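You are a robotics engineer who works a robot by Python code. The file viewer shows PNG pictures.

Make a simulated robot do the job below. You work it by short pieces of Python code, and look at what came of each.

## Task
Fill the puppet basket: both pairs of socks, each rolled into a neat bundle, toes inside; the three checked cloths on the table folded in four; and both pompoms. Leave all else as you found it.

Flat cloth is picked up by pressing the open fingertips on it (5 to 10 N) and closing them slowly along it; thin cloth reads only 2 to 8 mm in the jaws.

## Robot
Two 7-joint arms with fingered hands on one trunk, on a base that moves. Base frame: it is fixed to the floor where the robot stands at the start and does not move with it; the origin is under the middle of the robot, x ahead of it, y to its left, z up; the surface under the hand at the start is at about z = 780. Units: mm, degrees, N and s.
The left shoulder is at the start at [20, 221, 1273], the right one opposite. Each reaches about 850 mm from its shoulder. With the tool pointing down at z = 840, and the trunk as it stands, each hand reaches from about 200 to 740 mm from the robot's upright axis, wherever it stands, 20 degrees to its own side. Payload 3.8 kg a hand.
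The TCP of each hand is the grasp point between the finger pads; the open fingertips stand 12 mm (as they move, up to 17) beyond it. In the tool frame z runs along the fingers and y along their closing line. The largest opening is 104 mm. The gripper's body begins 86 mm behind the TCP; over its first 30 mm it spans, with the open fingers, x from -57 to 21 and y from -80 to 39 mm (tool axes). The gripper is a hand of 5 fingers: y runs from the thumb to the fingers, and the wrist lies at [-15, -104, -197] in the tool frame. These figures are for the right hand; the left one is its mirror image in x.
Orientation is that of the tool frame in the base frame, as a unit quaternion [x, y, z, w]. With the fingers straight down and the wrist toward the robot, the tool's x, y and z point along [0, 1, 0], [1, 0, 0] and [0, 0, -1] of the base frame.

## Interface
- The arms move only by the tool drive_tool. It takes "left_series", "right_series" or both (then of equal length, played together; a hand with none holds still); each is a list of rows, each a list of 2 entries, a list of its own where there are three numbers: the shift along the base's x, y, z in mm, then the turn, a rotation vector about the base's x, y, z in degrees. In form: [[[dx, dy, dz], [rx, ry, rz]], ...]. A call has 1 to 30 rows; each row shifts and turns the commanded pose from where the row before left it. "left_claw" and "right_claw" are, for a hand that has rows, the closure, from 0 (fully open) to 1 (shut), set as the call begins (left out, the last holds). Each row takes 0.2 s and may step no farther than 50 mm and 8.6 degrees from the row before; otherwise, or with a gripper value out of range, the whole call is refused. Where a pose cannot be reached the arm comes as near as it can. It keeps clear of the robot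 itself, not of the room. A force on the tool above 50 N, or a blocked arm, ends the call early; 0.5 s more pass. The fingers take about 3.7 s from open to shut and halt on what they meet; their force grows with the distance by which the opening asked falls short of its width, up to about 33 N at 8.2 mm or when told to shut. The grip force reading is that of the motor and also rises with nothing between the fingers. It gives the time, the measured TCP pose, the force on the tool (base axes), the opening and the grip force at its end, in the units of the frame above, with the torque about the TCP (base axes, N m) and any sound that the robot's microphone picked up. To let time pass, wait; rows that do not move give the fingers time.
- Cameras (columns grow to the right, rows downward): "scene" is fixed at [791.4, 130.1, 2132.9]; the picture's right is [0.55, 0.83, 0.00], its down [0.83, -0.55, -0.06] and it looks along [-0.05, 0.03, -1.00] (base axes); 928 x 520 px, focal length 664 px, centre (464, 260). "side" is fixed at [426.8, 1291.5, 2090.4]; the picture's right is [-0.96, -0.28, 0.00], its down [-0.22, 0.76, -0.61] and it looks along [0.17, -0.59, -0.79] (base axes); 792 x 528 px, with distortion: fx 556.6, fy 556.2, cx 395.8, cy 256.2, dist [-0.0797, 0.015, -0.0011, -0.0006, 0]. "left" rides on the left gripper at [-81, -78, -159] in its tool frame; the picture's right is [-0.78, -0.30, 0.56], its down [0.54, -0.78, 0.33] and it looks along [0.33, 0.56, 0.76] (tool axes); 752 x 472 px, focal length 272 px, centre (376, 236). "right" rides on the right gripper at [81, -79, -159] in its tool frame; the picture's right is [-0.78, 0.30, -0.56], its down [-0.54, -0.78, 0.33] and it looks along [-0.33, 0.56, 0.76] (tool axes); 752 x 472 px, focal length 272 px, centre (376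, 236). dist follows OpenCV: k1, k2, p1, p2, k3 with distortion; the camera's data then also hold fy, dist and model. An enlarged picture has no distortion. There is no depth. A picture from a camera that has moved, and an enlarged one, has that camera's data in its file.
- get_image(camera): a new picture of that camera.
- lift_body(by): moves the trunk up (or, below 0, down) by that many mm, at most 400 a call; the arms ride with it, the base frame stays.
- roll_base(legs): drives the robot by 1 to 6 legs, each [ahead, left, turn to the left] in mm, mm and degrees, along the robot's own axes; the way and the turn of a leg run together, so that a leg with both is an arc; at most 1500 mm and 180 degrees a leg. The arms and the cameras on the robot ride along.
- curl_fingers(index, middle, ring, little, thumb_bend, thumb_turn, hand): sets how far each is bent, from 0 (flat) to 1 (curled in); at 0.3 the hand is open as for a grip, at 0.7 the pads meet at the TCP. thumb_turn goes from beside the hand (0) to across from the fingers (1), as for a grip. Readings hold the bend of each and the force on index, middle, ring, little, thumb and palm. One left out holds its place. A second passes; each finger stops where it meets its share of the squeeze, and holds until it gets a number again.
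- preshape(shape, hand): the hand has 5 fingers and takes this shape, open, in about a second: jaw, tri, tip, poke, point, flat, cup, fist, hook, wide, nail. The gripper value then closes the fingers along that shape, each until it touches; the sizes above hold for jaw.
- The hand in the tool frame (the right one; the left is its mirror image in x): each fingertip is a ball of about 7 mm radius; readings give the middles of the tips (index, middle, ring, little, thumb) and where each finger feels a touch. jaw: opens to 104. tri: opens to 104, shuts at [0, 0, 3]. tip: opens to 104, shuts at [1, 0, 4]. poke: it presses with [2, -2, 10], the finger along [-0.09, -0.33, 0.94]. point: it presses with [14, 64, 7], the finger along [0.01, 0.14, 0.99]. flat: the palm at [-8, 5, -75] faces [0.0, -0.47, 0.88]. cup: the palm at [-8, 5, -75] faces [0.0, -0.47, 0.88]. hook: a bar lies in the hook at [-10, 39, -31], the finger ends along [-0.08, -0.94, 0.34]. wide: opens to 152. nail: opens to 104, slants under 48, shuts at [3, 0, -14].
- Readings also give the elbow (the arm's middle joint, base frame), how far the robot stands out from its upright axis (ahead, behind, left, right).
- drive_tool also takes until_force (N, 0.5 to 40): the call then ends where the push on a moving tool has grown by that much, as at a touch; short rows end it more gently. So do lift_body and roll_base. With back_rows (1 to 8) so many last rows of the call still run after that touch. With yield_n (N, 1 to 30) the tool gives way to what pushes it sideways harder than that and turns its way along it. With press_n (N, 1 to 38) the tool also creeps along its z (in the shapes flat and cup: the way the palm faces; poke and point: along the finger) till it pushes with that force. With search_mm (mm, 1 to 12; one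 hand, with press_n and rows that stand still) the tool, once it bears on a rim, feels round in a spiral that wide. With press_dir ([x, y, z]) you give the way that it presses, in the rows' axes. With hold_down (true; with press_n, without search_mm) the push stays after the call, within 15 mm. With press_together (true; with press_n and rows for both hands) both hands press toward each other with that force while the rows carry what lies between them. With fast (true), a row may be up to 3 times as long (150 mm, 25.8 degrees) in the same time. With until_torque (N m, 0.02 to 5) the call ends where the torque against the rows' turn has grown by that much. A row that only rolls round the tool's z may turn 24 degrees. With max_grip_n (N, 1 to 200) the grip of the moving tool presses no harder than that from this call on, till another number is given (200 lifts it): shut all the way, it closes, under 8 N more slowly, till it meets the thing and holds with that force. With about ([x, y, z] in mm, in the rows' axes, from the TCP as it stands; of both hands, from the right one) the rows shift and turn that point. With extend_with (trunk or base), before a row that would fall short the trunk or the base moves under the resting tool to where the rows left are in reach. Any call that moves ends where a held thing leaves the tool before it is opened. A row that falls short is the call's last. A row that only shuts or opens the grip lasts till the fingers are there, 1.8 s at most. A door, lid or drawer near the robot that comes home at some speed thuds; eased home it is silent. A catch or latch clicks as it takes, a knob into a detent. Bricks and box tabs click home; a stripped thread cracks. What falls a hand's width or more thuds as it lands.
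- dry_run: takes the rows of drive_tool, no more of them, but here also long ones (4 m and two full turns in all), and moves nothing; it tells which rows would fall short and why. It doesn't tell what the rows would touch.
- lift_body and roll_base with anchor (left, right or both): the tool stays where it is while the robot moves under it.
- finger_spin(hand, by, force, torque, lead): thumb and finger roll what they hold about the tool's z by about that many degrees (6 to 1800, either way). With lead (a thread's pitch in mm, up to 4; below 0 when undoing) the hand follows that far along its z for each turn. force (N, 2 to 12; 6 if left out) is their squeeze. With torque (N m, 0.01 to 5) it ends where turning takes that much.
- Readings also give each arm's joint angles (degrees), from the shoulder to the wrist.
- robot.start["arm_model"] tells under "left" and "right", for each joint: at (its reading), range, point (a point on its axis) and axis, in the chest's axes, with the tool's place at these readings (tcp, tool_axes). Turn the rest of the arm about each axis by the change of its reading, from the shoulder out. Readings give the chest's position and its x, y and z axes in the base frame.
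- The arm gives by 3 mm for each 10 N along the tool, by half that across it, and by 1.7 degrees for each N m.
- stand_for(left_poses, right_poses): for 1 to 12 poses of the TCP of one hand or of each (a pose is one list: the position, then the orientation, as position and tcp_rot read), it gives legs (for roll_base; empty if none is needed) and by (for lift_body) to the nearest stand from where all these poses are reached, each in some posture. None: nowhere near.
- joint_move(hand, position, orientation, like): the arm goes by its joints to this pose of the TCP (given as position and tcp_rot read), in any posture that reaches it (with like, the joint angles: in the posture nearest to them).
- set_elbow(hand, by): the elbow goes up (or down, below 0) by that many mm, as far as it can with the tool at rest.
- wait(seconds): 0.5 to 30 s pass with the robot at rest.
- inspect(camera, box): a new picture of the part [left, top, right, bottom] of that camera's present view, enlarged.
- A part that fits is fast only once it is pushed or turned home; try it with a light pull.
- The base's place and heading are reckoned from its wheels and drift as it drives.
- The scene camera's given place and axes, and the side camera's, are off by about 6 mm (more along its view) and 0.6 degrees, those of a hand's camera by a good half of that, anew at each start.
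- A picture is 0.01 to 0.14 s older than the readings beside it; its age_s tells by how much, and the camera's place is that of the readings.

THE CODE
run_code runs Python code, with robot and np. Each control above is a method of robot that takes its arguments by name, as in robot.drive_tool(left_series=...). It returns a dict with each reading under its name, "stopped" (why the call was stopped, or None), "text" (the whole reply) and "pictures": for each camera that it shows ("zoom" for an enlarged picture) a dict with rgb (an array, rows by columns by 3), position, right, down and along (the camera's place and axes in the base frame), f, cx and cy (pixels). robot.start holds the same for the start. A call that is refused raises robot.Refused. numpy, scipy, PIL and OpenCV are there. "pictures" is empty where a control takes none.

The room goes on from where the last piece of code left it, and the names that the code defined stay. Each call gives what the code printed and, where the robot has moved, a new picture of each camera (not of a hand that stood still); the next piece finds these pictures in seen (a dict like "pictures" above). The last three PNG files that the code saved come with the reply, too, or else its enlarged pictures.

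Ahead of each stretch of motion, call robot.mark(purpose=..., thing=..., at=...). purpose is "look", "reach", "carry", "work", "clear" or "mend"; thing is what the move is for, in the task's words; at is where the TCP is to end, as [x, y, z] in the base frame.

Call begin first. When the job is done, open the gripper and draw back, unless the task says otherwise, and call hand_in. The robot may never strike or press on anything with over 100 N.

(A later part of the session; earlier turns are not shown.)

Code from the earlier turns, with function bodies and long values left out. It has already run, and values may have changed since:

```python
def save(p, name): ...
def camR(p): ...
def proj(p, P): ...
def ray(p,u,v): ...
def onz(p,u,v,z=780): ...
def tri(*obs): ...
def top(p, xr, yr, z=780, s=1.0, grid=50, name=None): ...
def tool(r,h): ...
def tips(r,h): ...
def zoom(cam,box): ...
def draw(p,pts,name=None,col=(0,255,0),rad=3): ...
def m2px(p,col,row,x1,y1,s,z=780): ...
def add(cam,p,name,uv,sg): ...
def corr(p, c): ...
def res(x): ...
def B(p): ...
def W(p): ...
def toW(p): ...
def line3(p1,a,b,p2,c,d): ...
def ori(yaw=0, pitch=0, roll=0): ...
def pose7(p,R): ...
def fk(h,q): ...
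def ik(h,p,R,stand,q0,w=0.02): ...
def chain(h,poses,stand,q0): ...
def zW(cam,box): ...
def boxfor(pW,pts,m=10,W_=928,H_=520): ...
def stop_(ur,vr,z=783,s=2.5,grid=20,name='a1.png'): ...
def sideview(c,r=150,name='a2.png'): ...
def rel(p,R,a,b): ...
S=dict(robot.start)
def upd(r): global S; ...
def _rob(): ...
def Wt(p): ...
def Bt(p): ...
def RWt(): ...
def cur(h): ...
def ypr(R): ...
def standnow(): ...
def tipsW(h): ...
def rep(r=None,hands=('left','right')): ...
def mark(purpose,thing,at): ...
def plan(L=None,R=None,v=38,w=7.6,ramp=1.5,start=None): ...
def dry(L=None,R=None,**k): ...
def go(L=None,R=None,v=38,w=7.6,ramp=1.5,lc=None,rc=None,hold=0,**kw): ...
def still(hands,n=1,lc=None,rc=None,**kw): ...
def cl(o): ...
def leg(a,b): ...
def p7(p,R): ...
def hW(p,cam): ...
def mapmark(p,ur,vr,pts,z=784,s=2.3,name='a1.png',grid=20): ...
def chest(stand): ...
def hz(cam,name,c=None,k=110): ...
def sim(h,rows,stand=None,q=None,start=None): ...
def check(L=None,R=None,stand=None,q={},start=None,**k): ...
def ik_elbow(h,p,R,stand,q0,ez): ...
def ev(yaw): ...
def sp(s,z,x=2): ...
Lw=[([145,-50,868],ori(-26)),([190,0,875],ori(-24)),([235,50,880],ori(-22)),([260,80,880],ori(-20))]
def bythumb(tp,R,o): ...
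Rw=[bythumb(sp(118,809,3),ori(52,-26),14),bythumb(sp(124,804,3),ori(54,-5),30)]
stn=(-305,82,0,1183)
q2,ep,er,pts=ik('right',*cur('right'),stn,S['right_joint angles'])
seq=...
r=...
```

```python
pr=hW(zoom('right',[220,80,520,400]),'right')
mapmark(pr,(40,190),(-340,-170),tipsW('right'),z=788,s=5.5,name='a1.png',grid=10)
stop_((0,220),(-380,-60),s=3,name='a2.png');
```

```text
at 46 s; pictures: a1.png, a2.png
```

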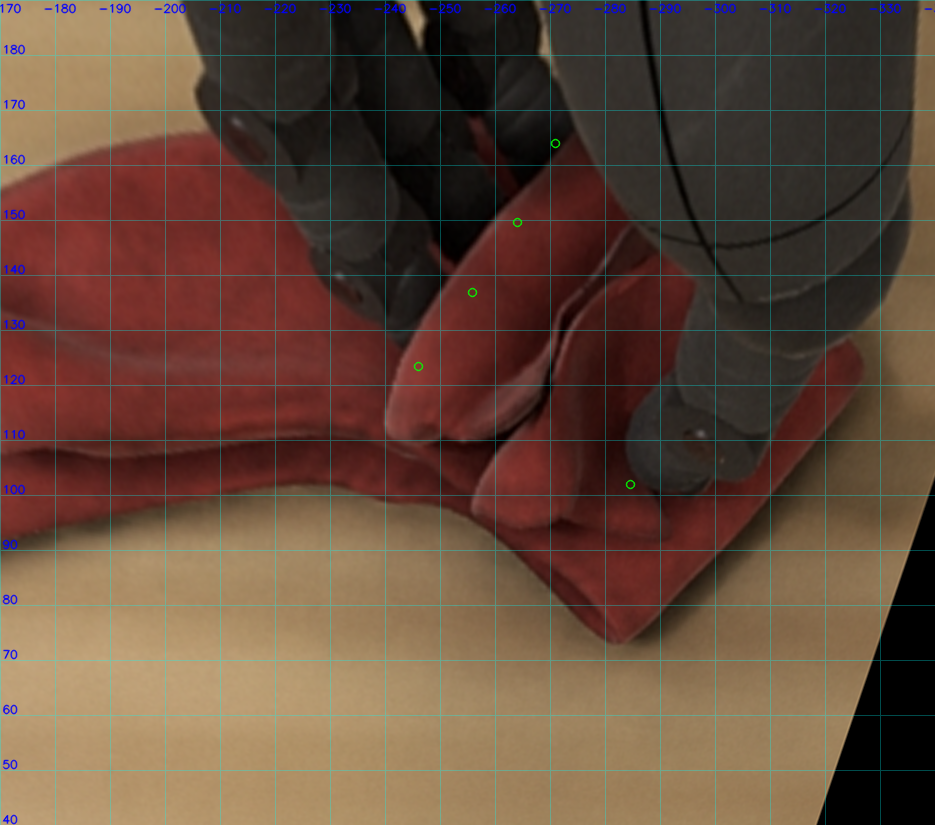

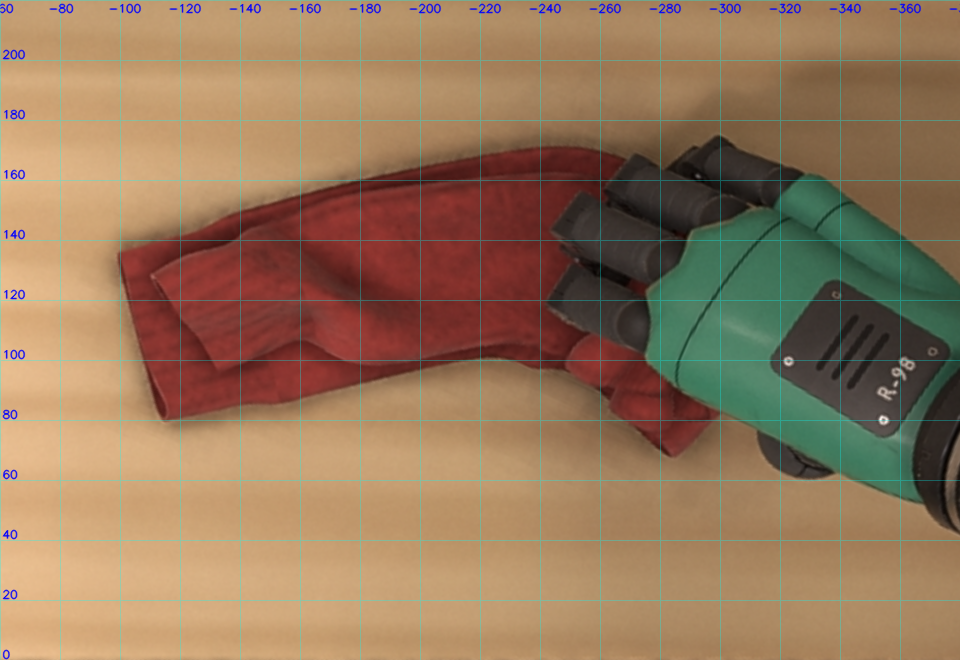

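```python
e,n_=ev(51); F=np.array([97,-303,0])
def fp(s,z,x=3): return F+e*s+n_*x+[0,0,z]
Rw=[bythumb(fp(16,822),ori(53,4),31),bythumb(fp(-9,815),ori(51,19),31),bythumb(fp(-11,789.5),ori(51,20),31)]
Rc=[bythumb(fp(9,789.5),ori(51,20),2)]
if check(None,Rw,v=12):
    mark('work','roll the red socks',Rc[-1][0])
    r=go(None,Rw,v=12); rep(r,('right',)); print(tipsW('right').round(1))
    hz('right','a2.png',(370,290),120)
    r=go(None,Rc,v=1.6,ramp=0.5,rc=1); rep(r,('right',)); print(tipsW('right').round(1))
    hz('right','a1.png',(370,290),120); sideview([100,-290,790],100,'a3.png');
```

```text
right 8 rows err 0.0 0.0 elbow v min -371.0 z min 957.0 wrist v min -432.0 z min 950.0 cam z min 923.0  
   q min [-12.  37.   5.  97.  76. -73. -74.] max [ -1.  51.  26. 105.  95. -72. -48.] end [-12.  37.  24.  97.  95. -72. -74.]
  > right joints allow a turn about the tool's z of: [310.0, -130.0]
  > stops so far: 1
right [ 100.2 -292.9  801. ] ypr [50.9 20.3  0.4] open 31.9 grip 0.1 F [0.2 0.2 0.1] ff [0.0, 0.0, 0.1, 0.0, 0.0, 0.0] elbow [-306. -331.  960.] q [-12.  38.  24.  96.  96. -71. -74.]
t 48.4 stand [-3.0450e+02  7.9900e+01 -1.0000e-01  1.1829e+03]
[[ 109.4 -272.9  805.3]
 [ 122.6 -282.8  804.1]
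 [ 133.6 -293.4  808.6]
 [ 144.3 -305.   820. ]
 [  87.5 -308.3  790.2]]
  > right joints allow a turn about the tool's z of: [310.0, -130.0]
  > stops so far: 1
right [ 104.7 -289.1  797.8] ypr [51.1 20.1 -0.4] open 0.4 grip 4.5 F [-0.2  0.9  7.2] ff [0.0, 0.1, 0.1, 0.0, 0.0, 0.0] elbow [-303. -329.  958.] q [-12.  38.  23.  96.  95. -70. -74.]
t 50.0 stand [-3.0450e+02  7.9900e+01 -1.0000e-01  1.1827e+03]
[[ 105.7 -277.2  796.1]
 [ 122.6 -284.6  799. ]
 [ 128.9 -302.3  800. ]
 [ 135.1 -318.4  811.4]
 [ 100.2 -295.6  790.8]]
at 50 s; pictures: scene, right, side, a2.png, a1.png, a3.png
```

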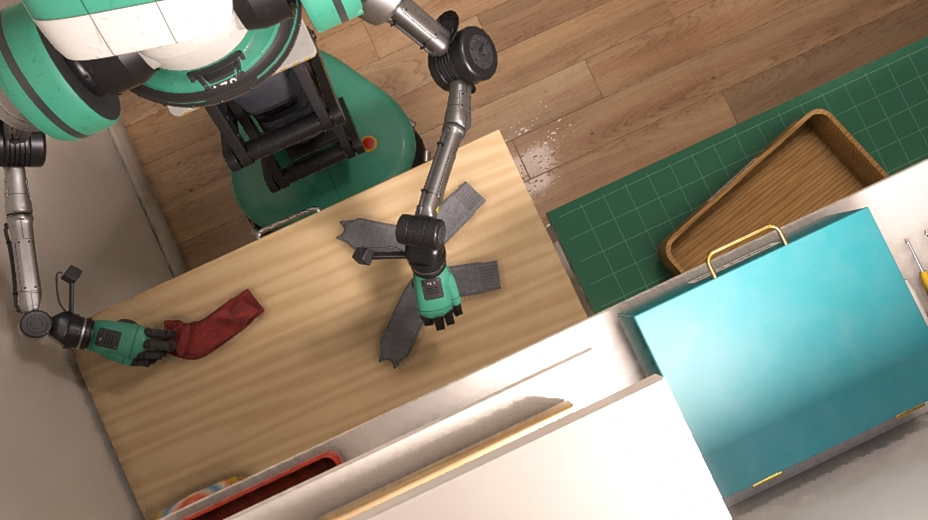

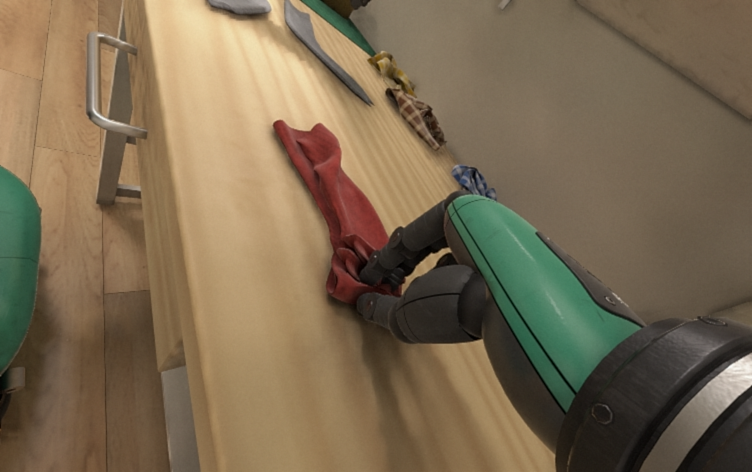

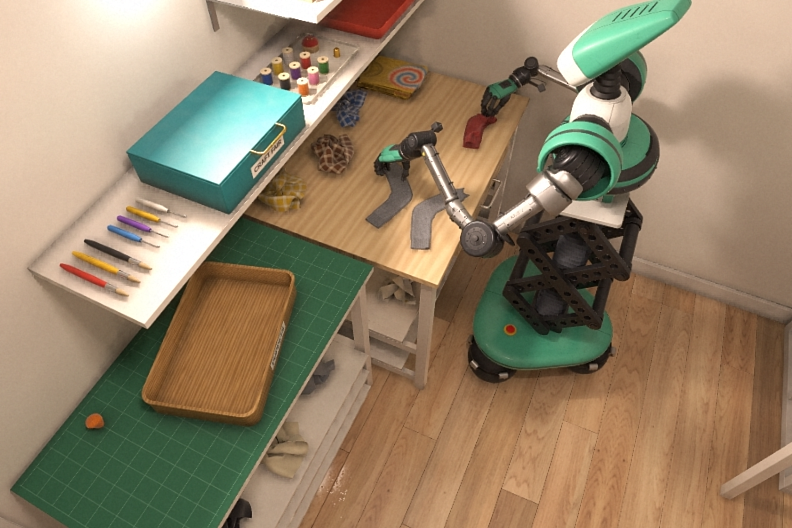

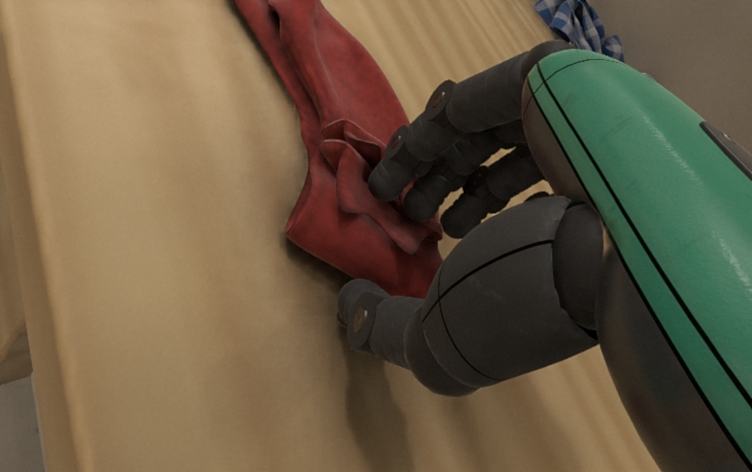

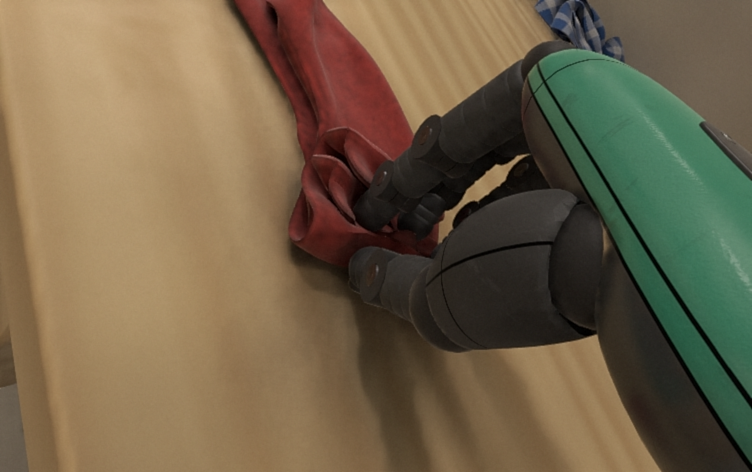

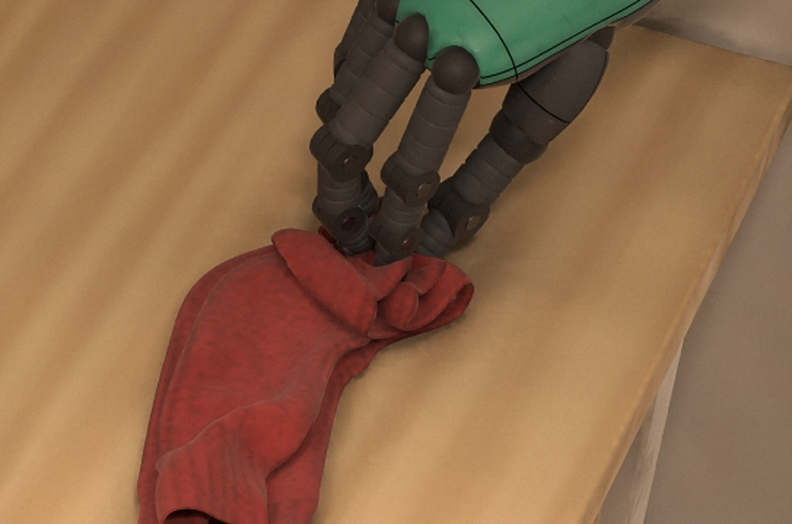

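```python
Rw=[([106,-284,818],ori(57,5)),([116,-262,835],ori(72,-15)),([126,-239,830],ori(88,-32)),([130,-224,813],ori(98,-44))]
if check(None,Rw,v=20,w=6):
    r=still(('right',),2); print(S['right_gripper_force'],S['right_opening'])
    r=go(None,Rw,v=20,w=6); rep(r,('right',)); print(tipsW('right').round(1))
    hz('right','a1.png',(370,290),120); stop_((0,220),(-380,-60),s=3,name='a2.png'); sideview([120,-240,790],100,'a3.png');
```

```text
right 15 rows err 0.0 0.0 elbow v min -379.0 z min 962.0 wrist v min -424.0 z min 955.0 cam z min 926.0  
   q min [ -11.   39.  -38.   97.   46. -102.  -72.] max [ 34.  55.  22. 105.  94. -70. -56.] end [  34.   46.  -38.  105.   46. -102.  -62.]
33.3 0.0
  > right joints allow a turn about the tool's z of: [220.0, -150.0]
  > stops so far: 1
right [ 129.8 -224.   810.5] ypr [ 98.1 -44.7   0.4] open 0.0 grip 33.0 F [ 0.2 -0.4  0.9] ff [0.0, 0.0, 0.0, 0.0, 0.0, 0.0] elbow [-137. -340. 1002.] q [  35.   47.  -39.  105.   47. -101.  -61.]
t 55.4 stand [-3.0450e+02  7.9900e+01 -1.0000e-01  1.1829e+03]
[[ 122.4 -222.9  801.7]
 [ 140.9 -216.   797.7]
 [ 157.5 -218.1  808.3]
 [ 169.5 -205.9  816.7]
 [ 132.4 -221.7  808.5]]
at 56 s; pictures: scene, right, side, a1.png, a2.png, a3.png
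```

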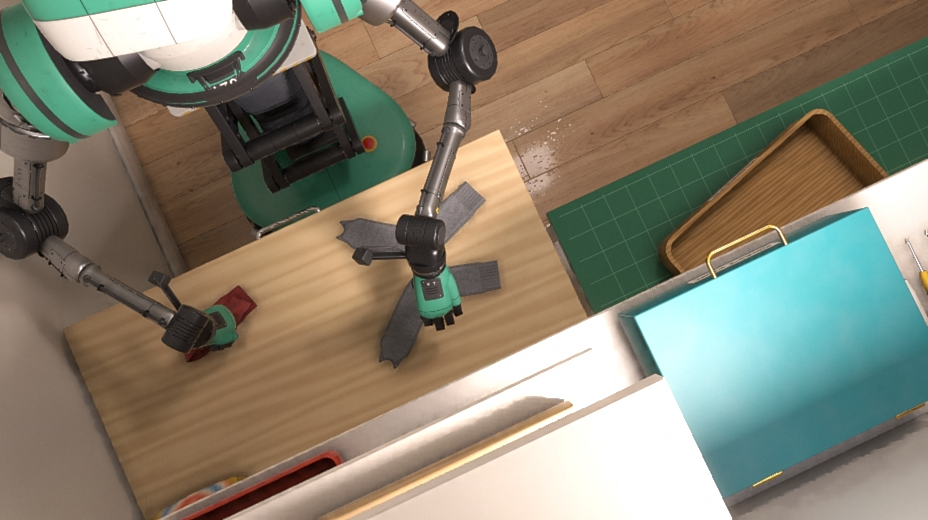

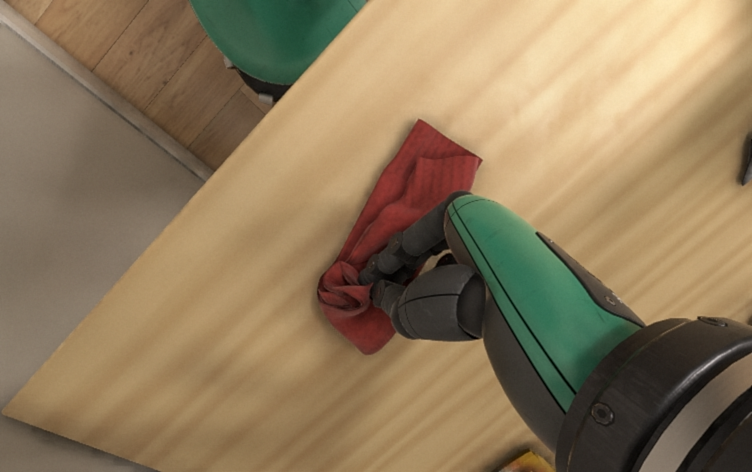

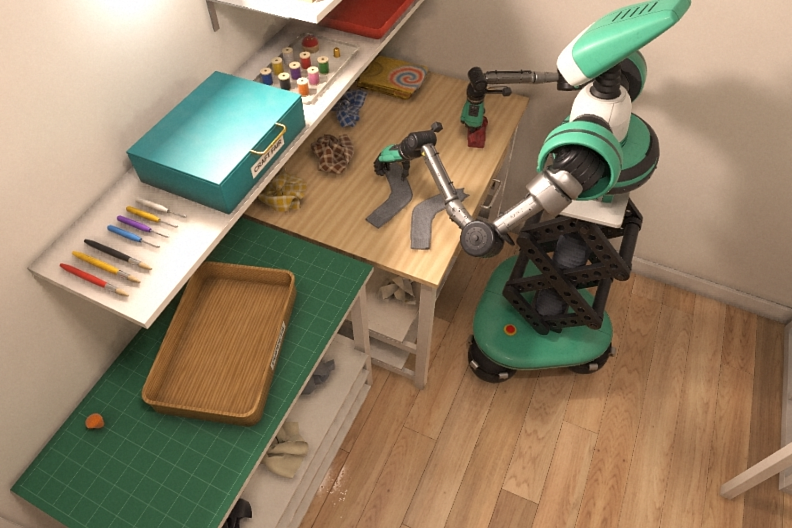

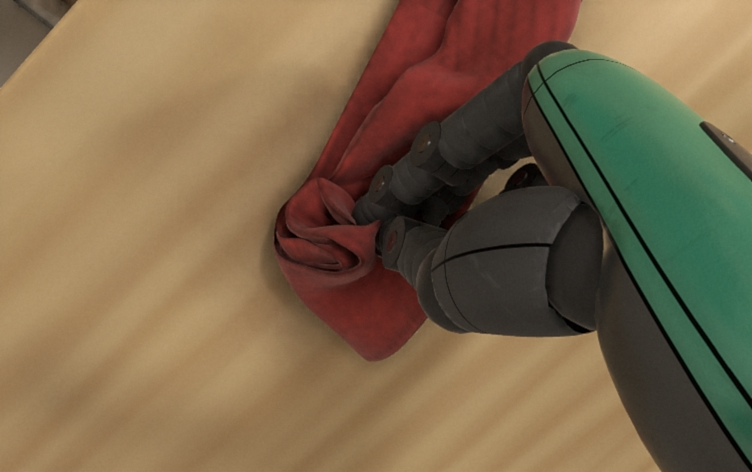

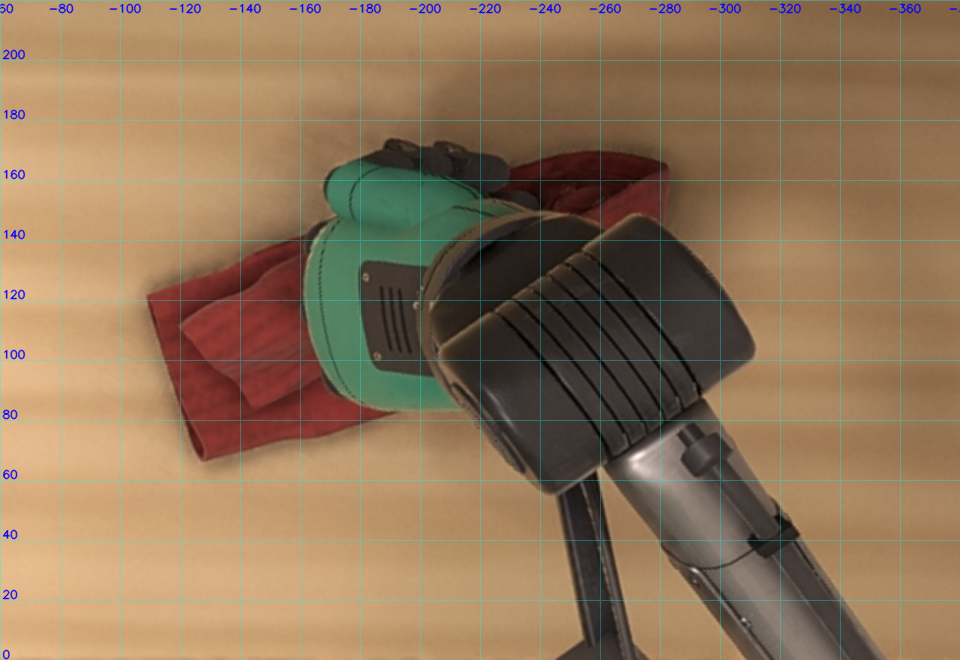

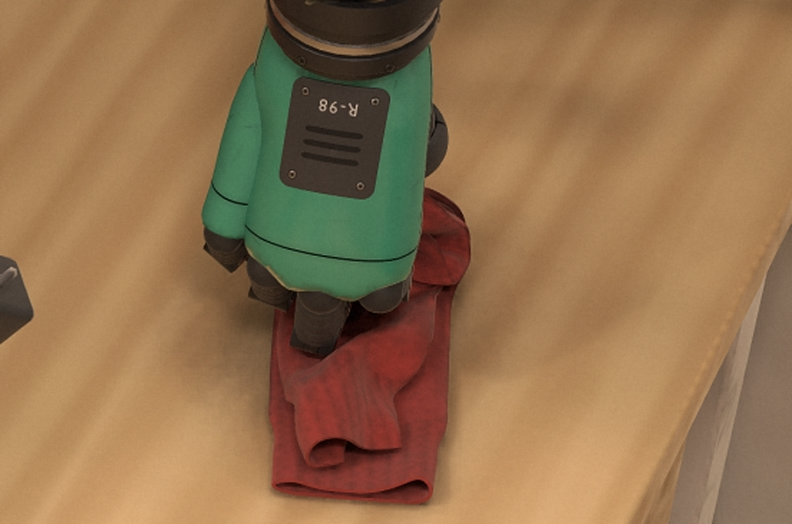

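```python
Rw=[bythumb([131,-218,814],ori(98,-25),14),bythumb([130,-214,810],ori(98,-3),30),bythumb([130,-240,838],ori(90,6),44),bythumb([126,-272,835],ori(84,10),50)]
if check(None,Rw,v=10,w=7):
    r=go(None,Rw,v=[10,10,16,16],w=7,ramp=0.7,rc=cl(50)); rep(r,('right',)); print(tipsW('right').round(1))
    pr=hz('right','a1.png',(370,290),120); stop_((0,220),(-380,-60),s=3,name='a2.png'); sideview([120,-240,790],100,'a3.png');
```

```text
right 15 rows err 0.0 0.0 elbow v min -362.0 z min 990.0 wrist v min -379.0 z min 1015.0 cam z min 975.0  
   q min [  16.   46.  -38.   89.   49. -100.  -80.] max [ 35.  49.  -3. 104.  96. -90. -62.] end [ 16.  49.  -3.  89.  96. -90. -80.]
  > right joints allow a turn about the tool's z of: [160.0, -110.0]
  > stops so far: 1
right [ 129.5 -241.5  843.5] ypr [84.1 10.4 -0.1] open 49.8 grip 0.2 F [-0.   0.2  0.1] ff [0.0, 0.1, 0.1, 0.0, 0.0, 0.0] elbow [-199. -365. 1001.] q [ 16.  51.  -4.  89.  98. -89. -80.]
t 58.7 stand [-3.0450e+02  7.9900e+01 -1.0000e-01  1.1829e+03]
[[ 126.6 -208.7  845.6]
 [ 143.6 -210.1  844.9]
 [ 160.7 -211.9  849.9]
 [ 175.6 -214.2  861.7]
 [ 126.1 -272.7  834.2]]
at 59 s; pictures: scene, right, side, a1.png, a2.png, a3.png
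```

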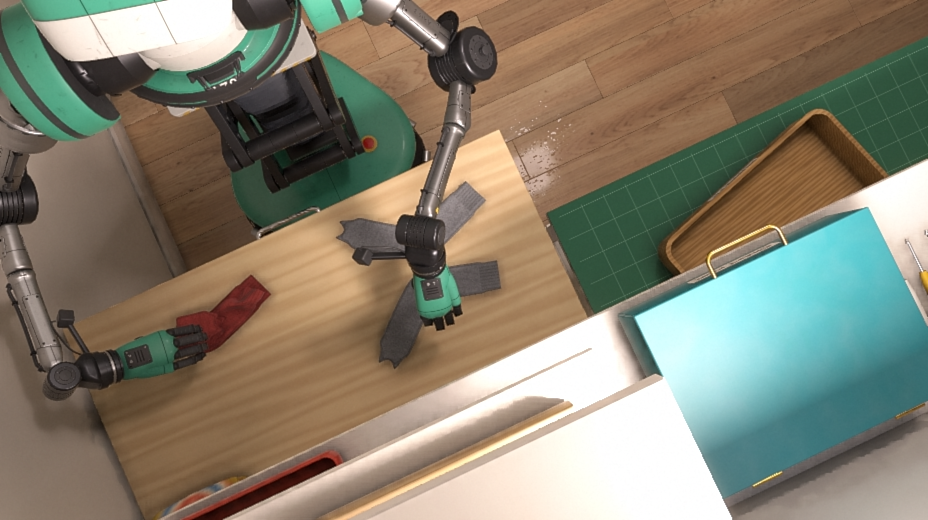

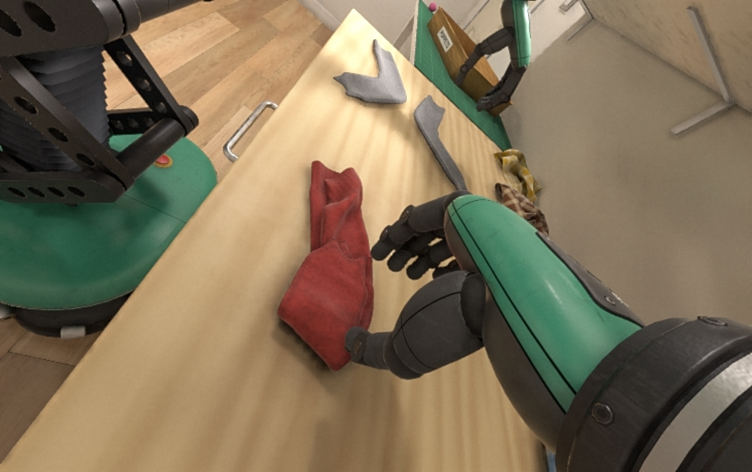

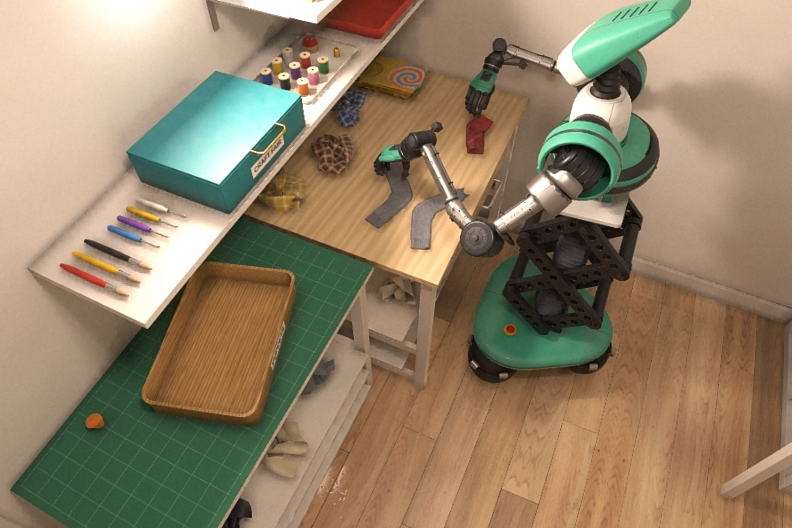

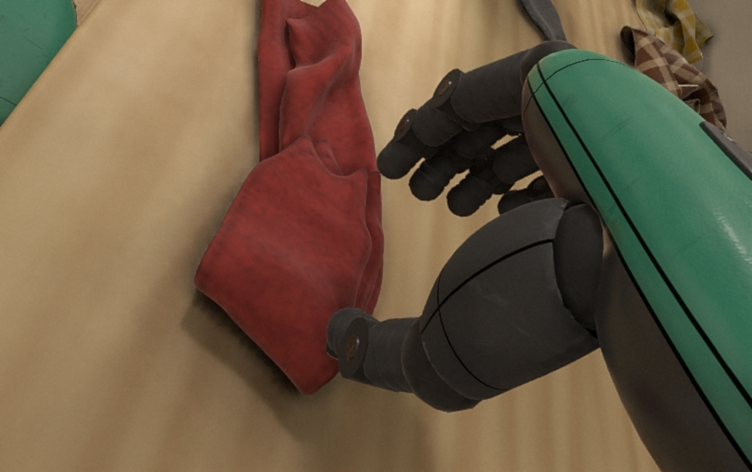

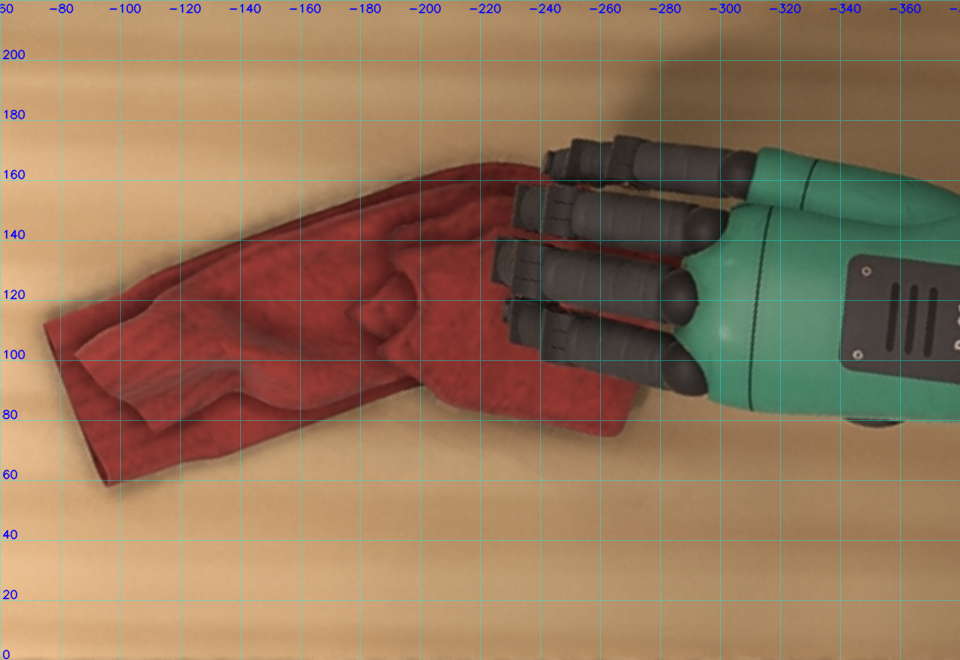

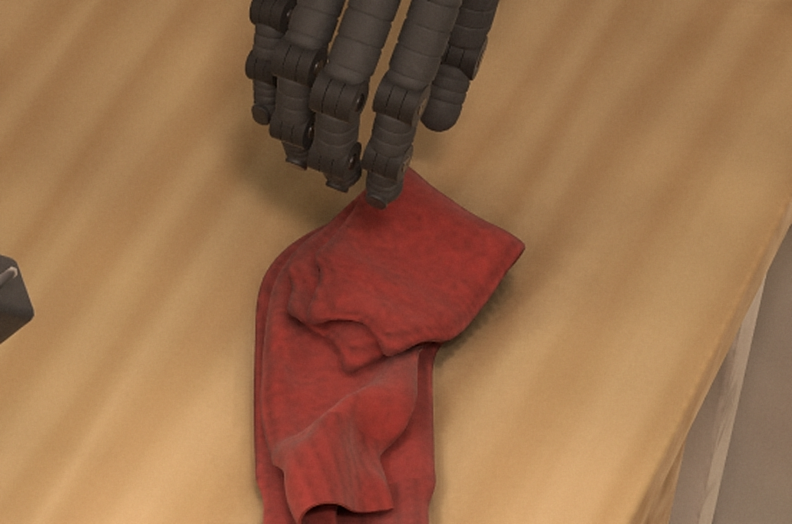

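```python
pr=hz('right','a1.png',(370,290),120); ps=sideview([120,-240,790],100,None)
print('near corner',tri((pr,195,283),(ps,525,247)))
print('far corner',tri((pr,308,392),(ps,410,167)))
print('outer toe near ear',tri((pr,305,138),(ps,388,356)))
print('outer toe far ear',tri((pr,364,170),(ps,303,320)))
pk=hW(zoom('right',[390,0,550,100]),'right'); save(pk,'a1.png')
pf=hW(seen['right'],'right'); print('pink',onz(pf,433,7,800).round())
stop_((30,200),(-320,-60),z=790,s=4,grid=10,name='a2.png');
mapmark(pr,(50,190),(-320,-150),[],z=795,s=5.5,name='a3.png',grid=10)
```

```text
near corner (array([  81.8, -265.5,  794.7]), [3.0, 3.0])
far corner (array([ 134. , -288.7,  797.9]), [1.5, 1.5])
outer toe near ear (array([ 107.2, -184.5,  794.8]), [2.1, 2.1])
outer toe far ear (array([ 140.6, -186.9,  797.8]), [1.2, 1.2])
pink [ 269. 1372.  800.]
at 59 s; pictures: a1.png, a2.png, a3.png
```

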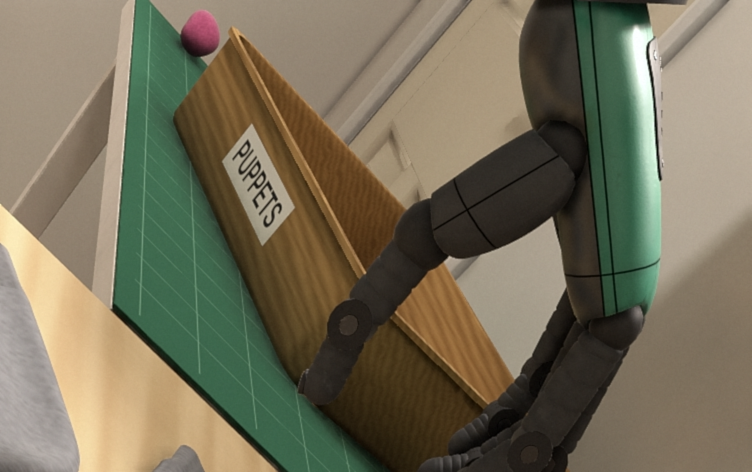

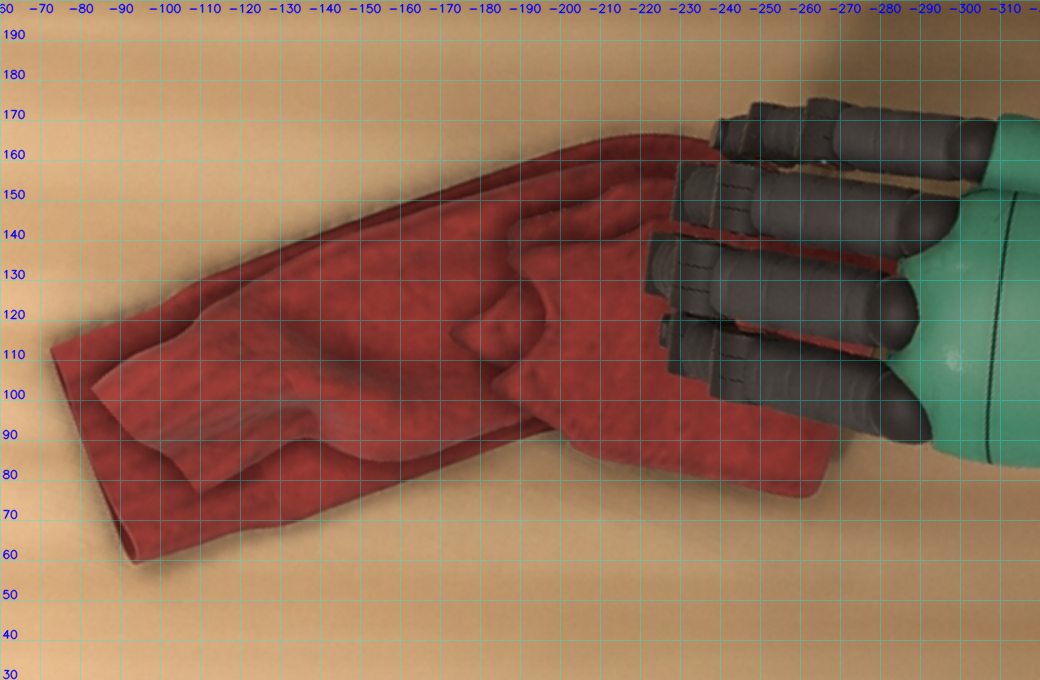

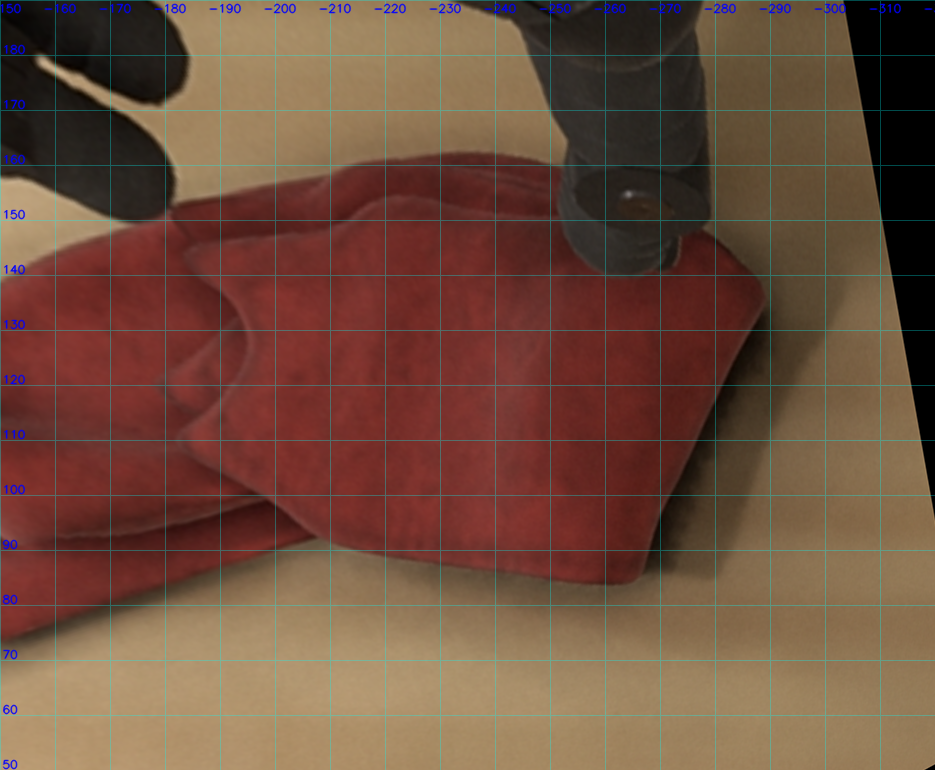

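```python
def byfing(fp_,R,o): return (np.array(fp_,float)-R.apply([0,(o/2+7.5),4]),R)   # fp_: finger row, at the thumb's x
Rw=[byfing([112,-222,822],ori(72,-2),42),byfing([111,-228,806.5],ori(68,-8),36)]
R2=[byfing([81,-299,807.5],ori(64,-8),36)]
if check(None,Rw+R2,v=12):
    mark('mend','red socks: shorten the first fold',R2[-1][0])
    r=go(None,Rw,v=[14,8],rc=cl(36)); print(tipsW('right').round(1))
    r=go(None,R2,v=9); rep(r,('right',)); print(tipsW('right').round(1))
    pr=hz('right','a1.png',(370,270),120); ps=sideview([110,-270,790],100,'a3.png'); stop_((20,200),(-360,-60),z=790,s=3.5,grid=10,name='a2.png');
```

```text
right 12 rows err 0.0 0.0 elbow v min -392.0 z min 1002.0 wrist v min -396.0 z min 1021.0 cam z min 982.0  
   q min [-11.  52.  -3.  91.  80. -87. -78.] max [ 14.  58.  15. 106.  97. -77. -56.] end [-11.  58.  15. 104.  85. -78. -62.]
[[ 104.4 -227.   806.3]
 [ 121.1 -231.2  805.6]
 [ 137.2 -237.6  809.6]
 [ 152.5 -238.3  821. ]
 [  91.7 -273.5  815. ]]
  > right joints allow a turn about the tool's z of: [300.0, -140.0]
  > stops so far: 1
right [  69.9 -321.7  815.4] ypr [64.  -7.7 -0.1] open 36.1 grip 0.1 F [-0.   0.3  0.1] ff [0.1, 0.0, 0.0, 0.1, 0.1, 0.0] elbow [-280. -395. 1035.] q [-13.  59.  15. 104.  86. -76. -63.]
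t 62.9 stand [-3.0450e+02  7.9900e+01 -1.0000e-01  1.1829e+03]
[[  74.  -298.7  808.5]
 [  90.5 -304.   807.9]
 [ 106.  -311.5  812. ]
 [ 121.1 -313.4  823.5]
 [  58.1 -344.3  816.7]]
at 63 s; pictures: scene, right, side, a1.png, a3.png, a2.png
```

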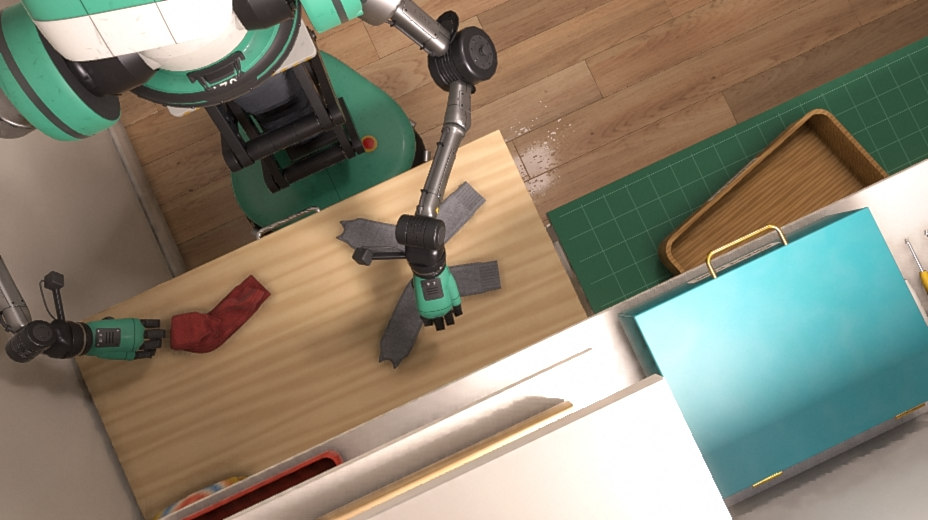

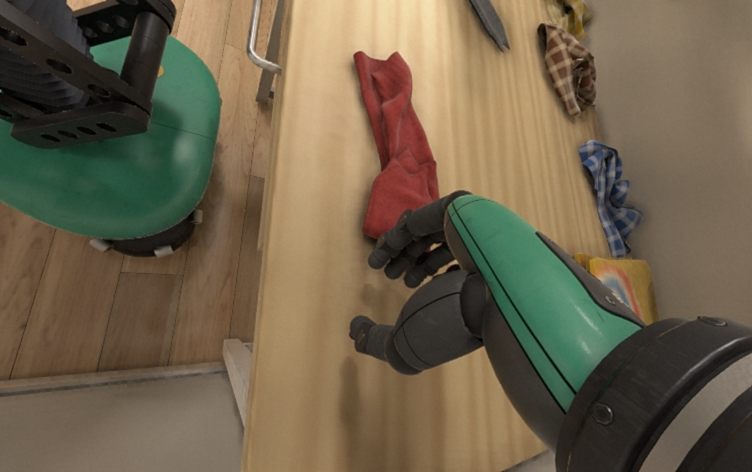

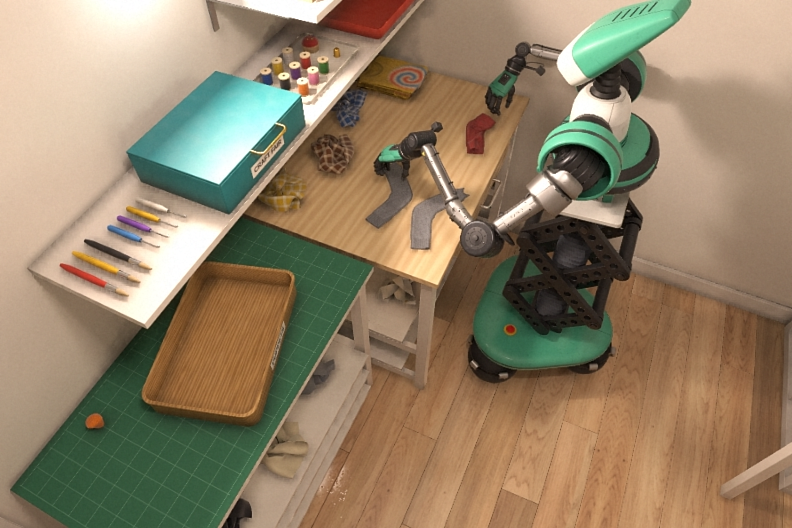

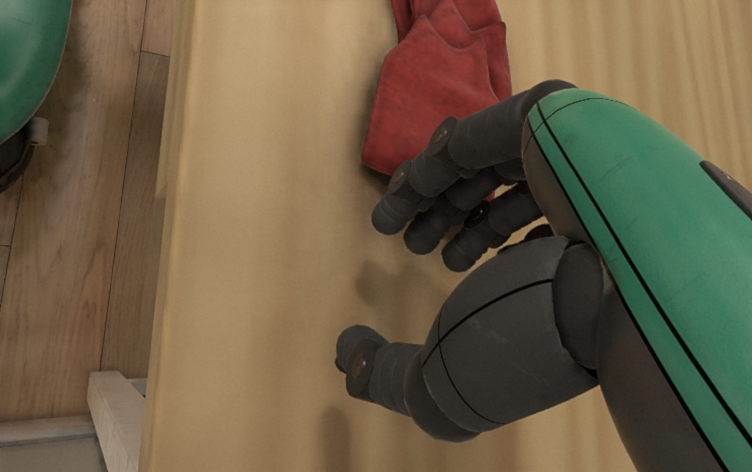

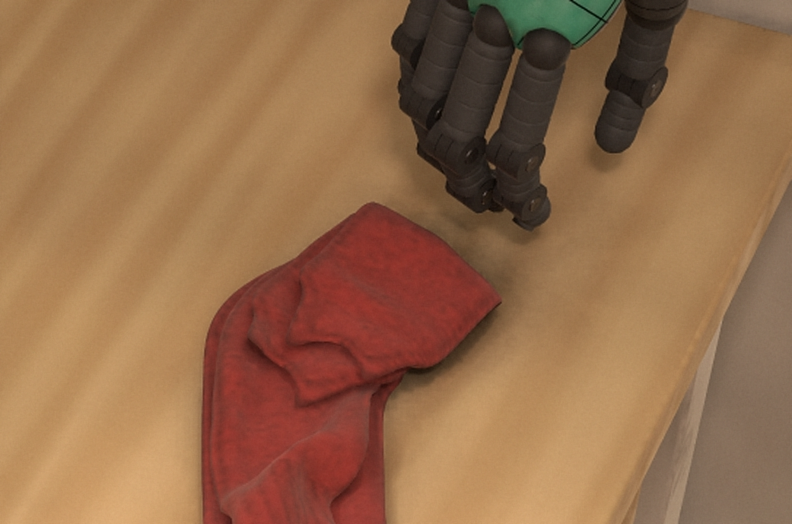

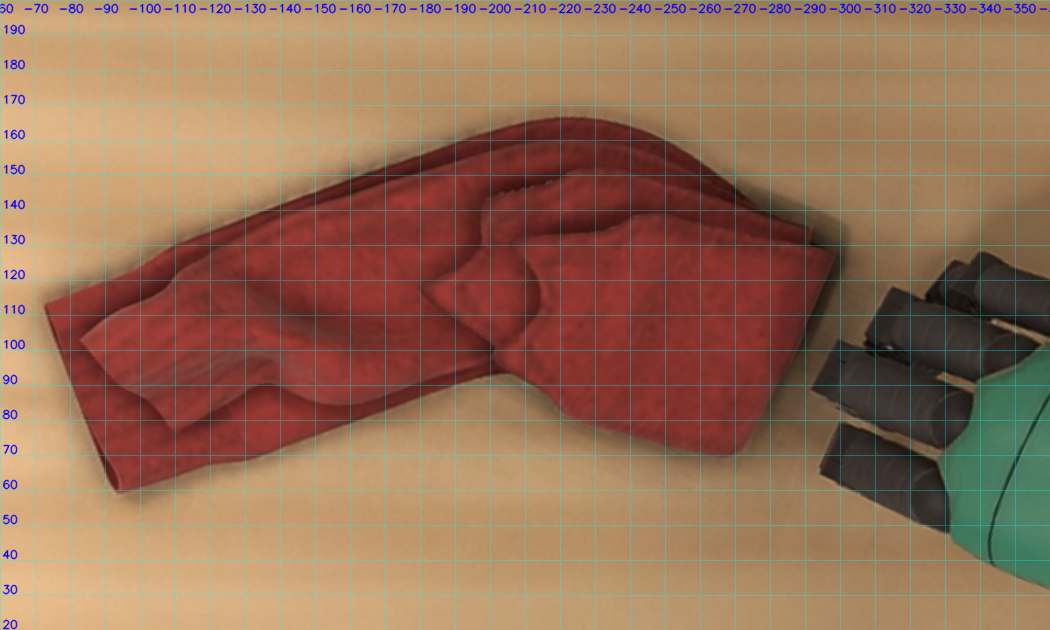

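```python
Rw=[byfing([90,-275,828],ori(68,-10),36),byfing([108,-212,822],ori(78,-14),36),byfing([110,-207,799.5],ori(80,-15),36)]
Lw=[([170,70,870],ori(-25)),([102,-95,838],ori(-38,1)),([98,-113,804],ori(-40,1))]
if check(Lw,Rw,v=38):
    mark('mend','red socks: shorten the first fold',Rw[-1][0])
    r=go(Lw,Rw,v=[38,38,12],lc=cl(6)); 
    r=still(('left',),4,press_n=4); rep(r); print(tipsW('right').round(1)); print(tipsW('left').round(1))
    pr=hz('right','a1.png',(370,270),120); hz('left','a2.png',(480,220),150); ps=sideview([110,-200,790],130,'a3.png')
```

```text
left 12 rows err 0.0 0.0 elbow v min 273.0 z min 944.0 wrist v min -32.0 z min 999.0 cam z min 962.0  
   q min [ 40.  -0. -68.  92.  12. -83.  26.] max [ 42.  33. -38. 112.  32. -72.  35.] end [ 41.  -0. -68.  92.  12. -72.  34.]
right 12 rows err 0.0 0.0 elbow v min -402.0 z min 1011.0 wrist v min -396.0 z min 1027.0 cam z min 984.0  
   q min [-12.  55. -15. 104.  74. -85. -63.] max [ 16.  62.  15. 107.  86. -77. -57.] end [ 16.  55. -15. 105.  74. -84. -59.]
at 63 s; pictures: none, as the robot has not moved
```

```python
mark('mend','red socks: shorten the first fold',Rw[-1][0])
r=go(Lw,Rw,v=[38,38,12],lc=cl(6))
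if not r['stopped']:
    r=still(('left',),4,press_n=4)
rep(r); print(tipsW('right').round(1)); print(tipsW('left').round(1))
pr=hz('right','a1.png',(370,270),120); hz('left','a2.png',(480,220),150); ps=sideview([110,-200,790],130,'a3.png')
```

```text
> left joints allow a turn about the tool's z of: [110.0, -40.0]
  > stops so far: 1
left [  97.9 -113.2  798.4] ypr [-40.2   0.9  -0.1] open 5.7 grip 0.1 F [0.2 0.  0.5] ff [0.1, 0.0, 0.1, 0.0, 0.1, 0.0] elbow [-88. 273. 942.] q [ 40.  -0. -68.  91.  12. -71.  33.]
right [ 106.1 -230.3  810.2] ypr [ 79.9 -15.3  -0.1] open 36.1 grip 0.1 F [0.2 0.1 0.6] ff [0.1, 0.0, 0.0, 0.1, 0.0, 0.0] elbow [-202. -378. 1016.] q [ 16.  56. -16. 105.  75. -84. -59.]
t 67.7 stand [-3.0450e+02  7.9900e+01 -1.0000e-01  1.1826e+03]
[[ 103.6 -208.2  800.4]
 [ 120.8 -208.9  799.5]
 [ 137.9 -211.3  803.5]
 [ 153.2 -207.5  814.2]
 [ 101.  -254.9  814.9]]
[[ 102.2 -124.4  794.5]
 [ 112.6 -110.7  794.8]
 [ 123.3  -98.4  798.5]
 [ 135.3  -88.9  810.3]
 [  90.4 -106.8  795. ]]
at 68 s; pictures: scene, right, left, side, a1.png, a2.png, a3.png
```

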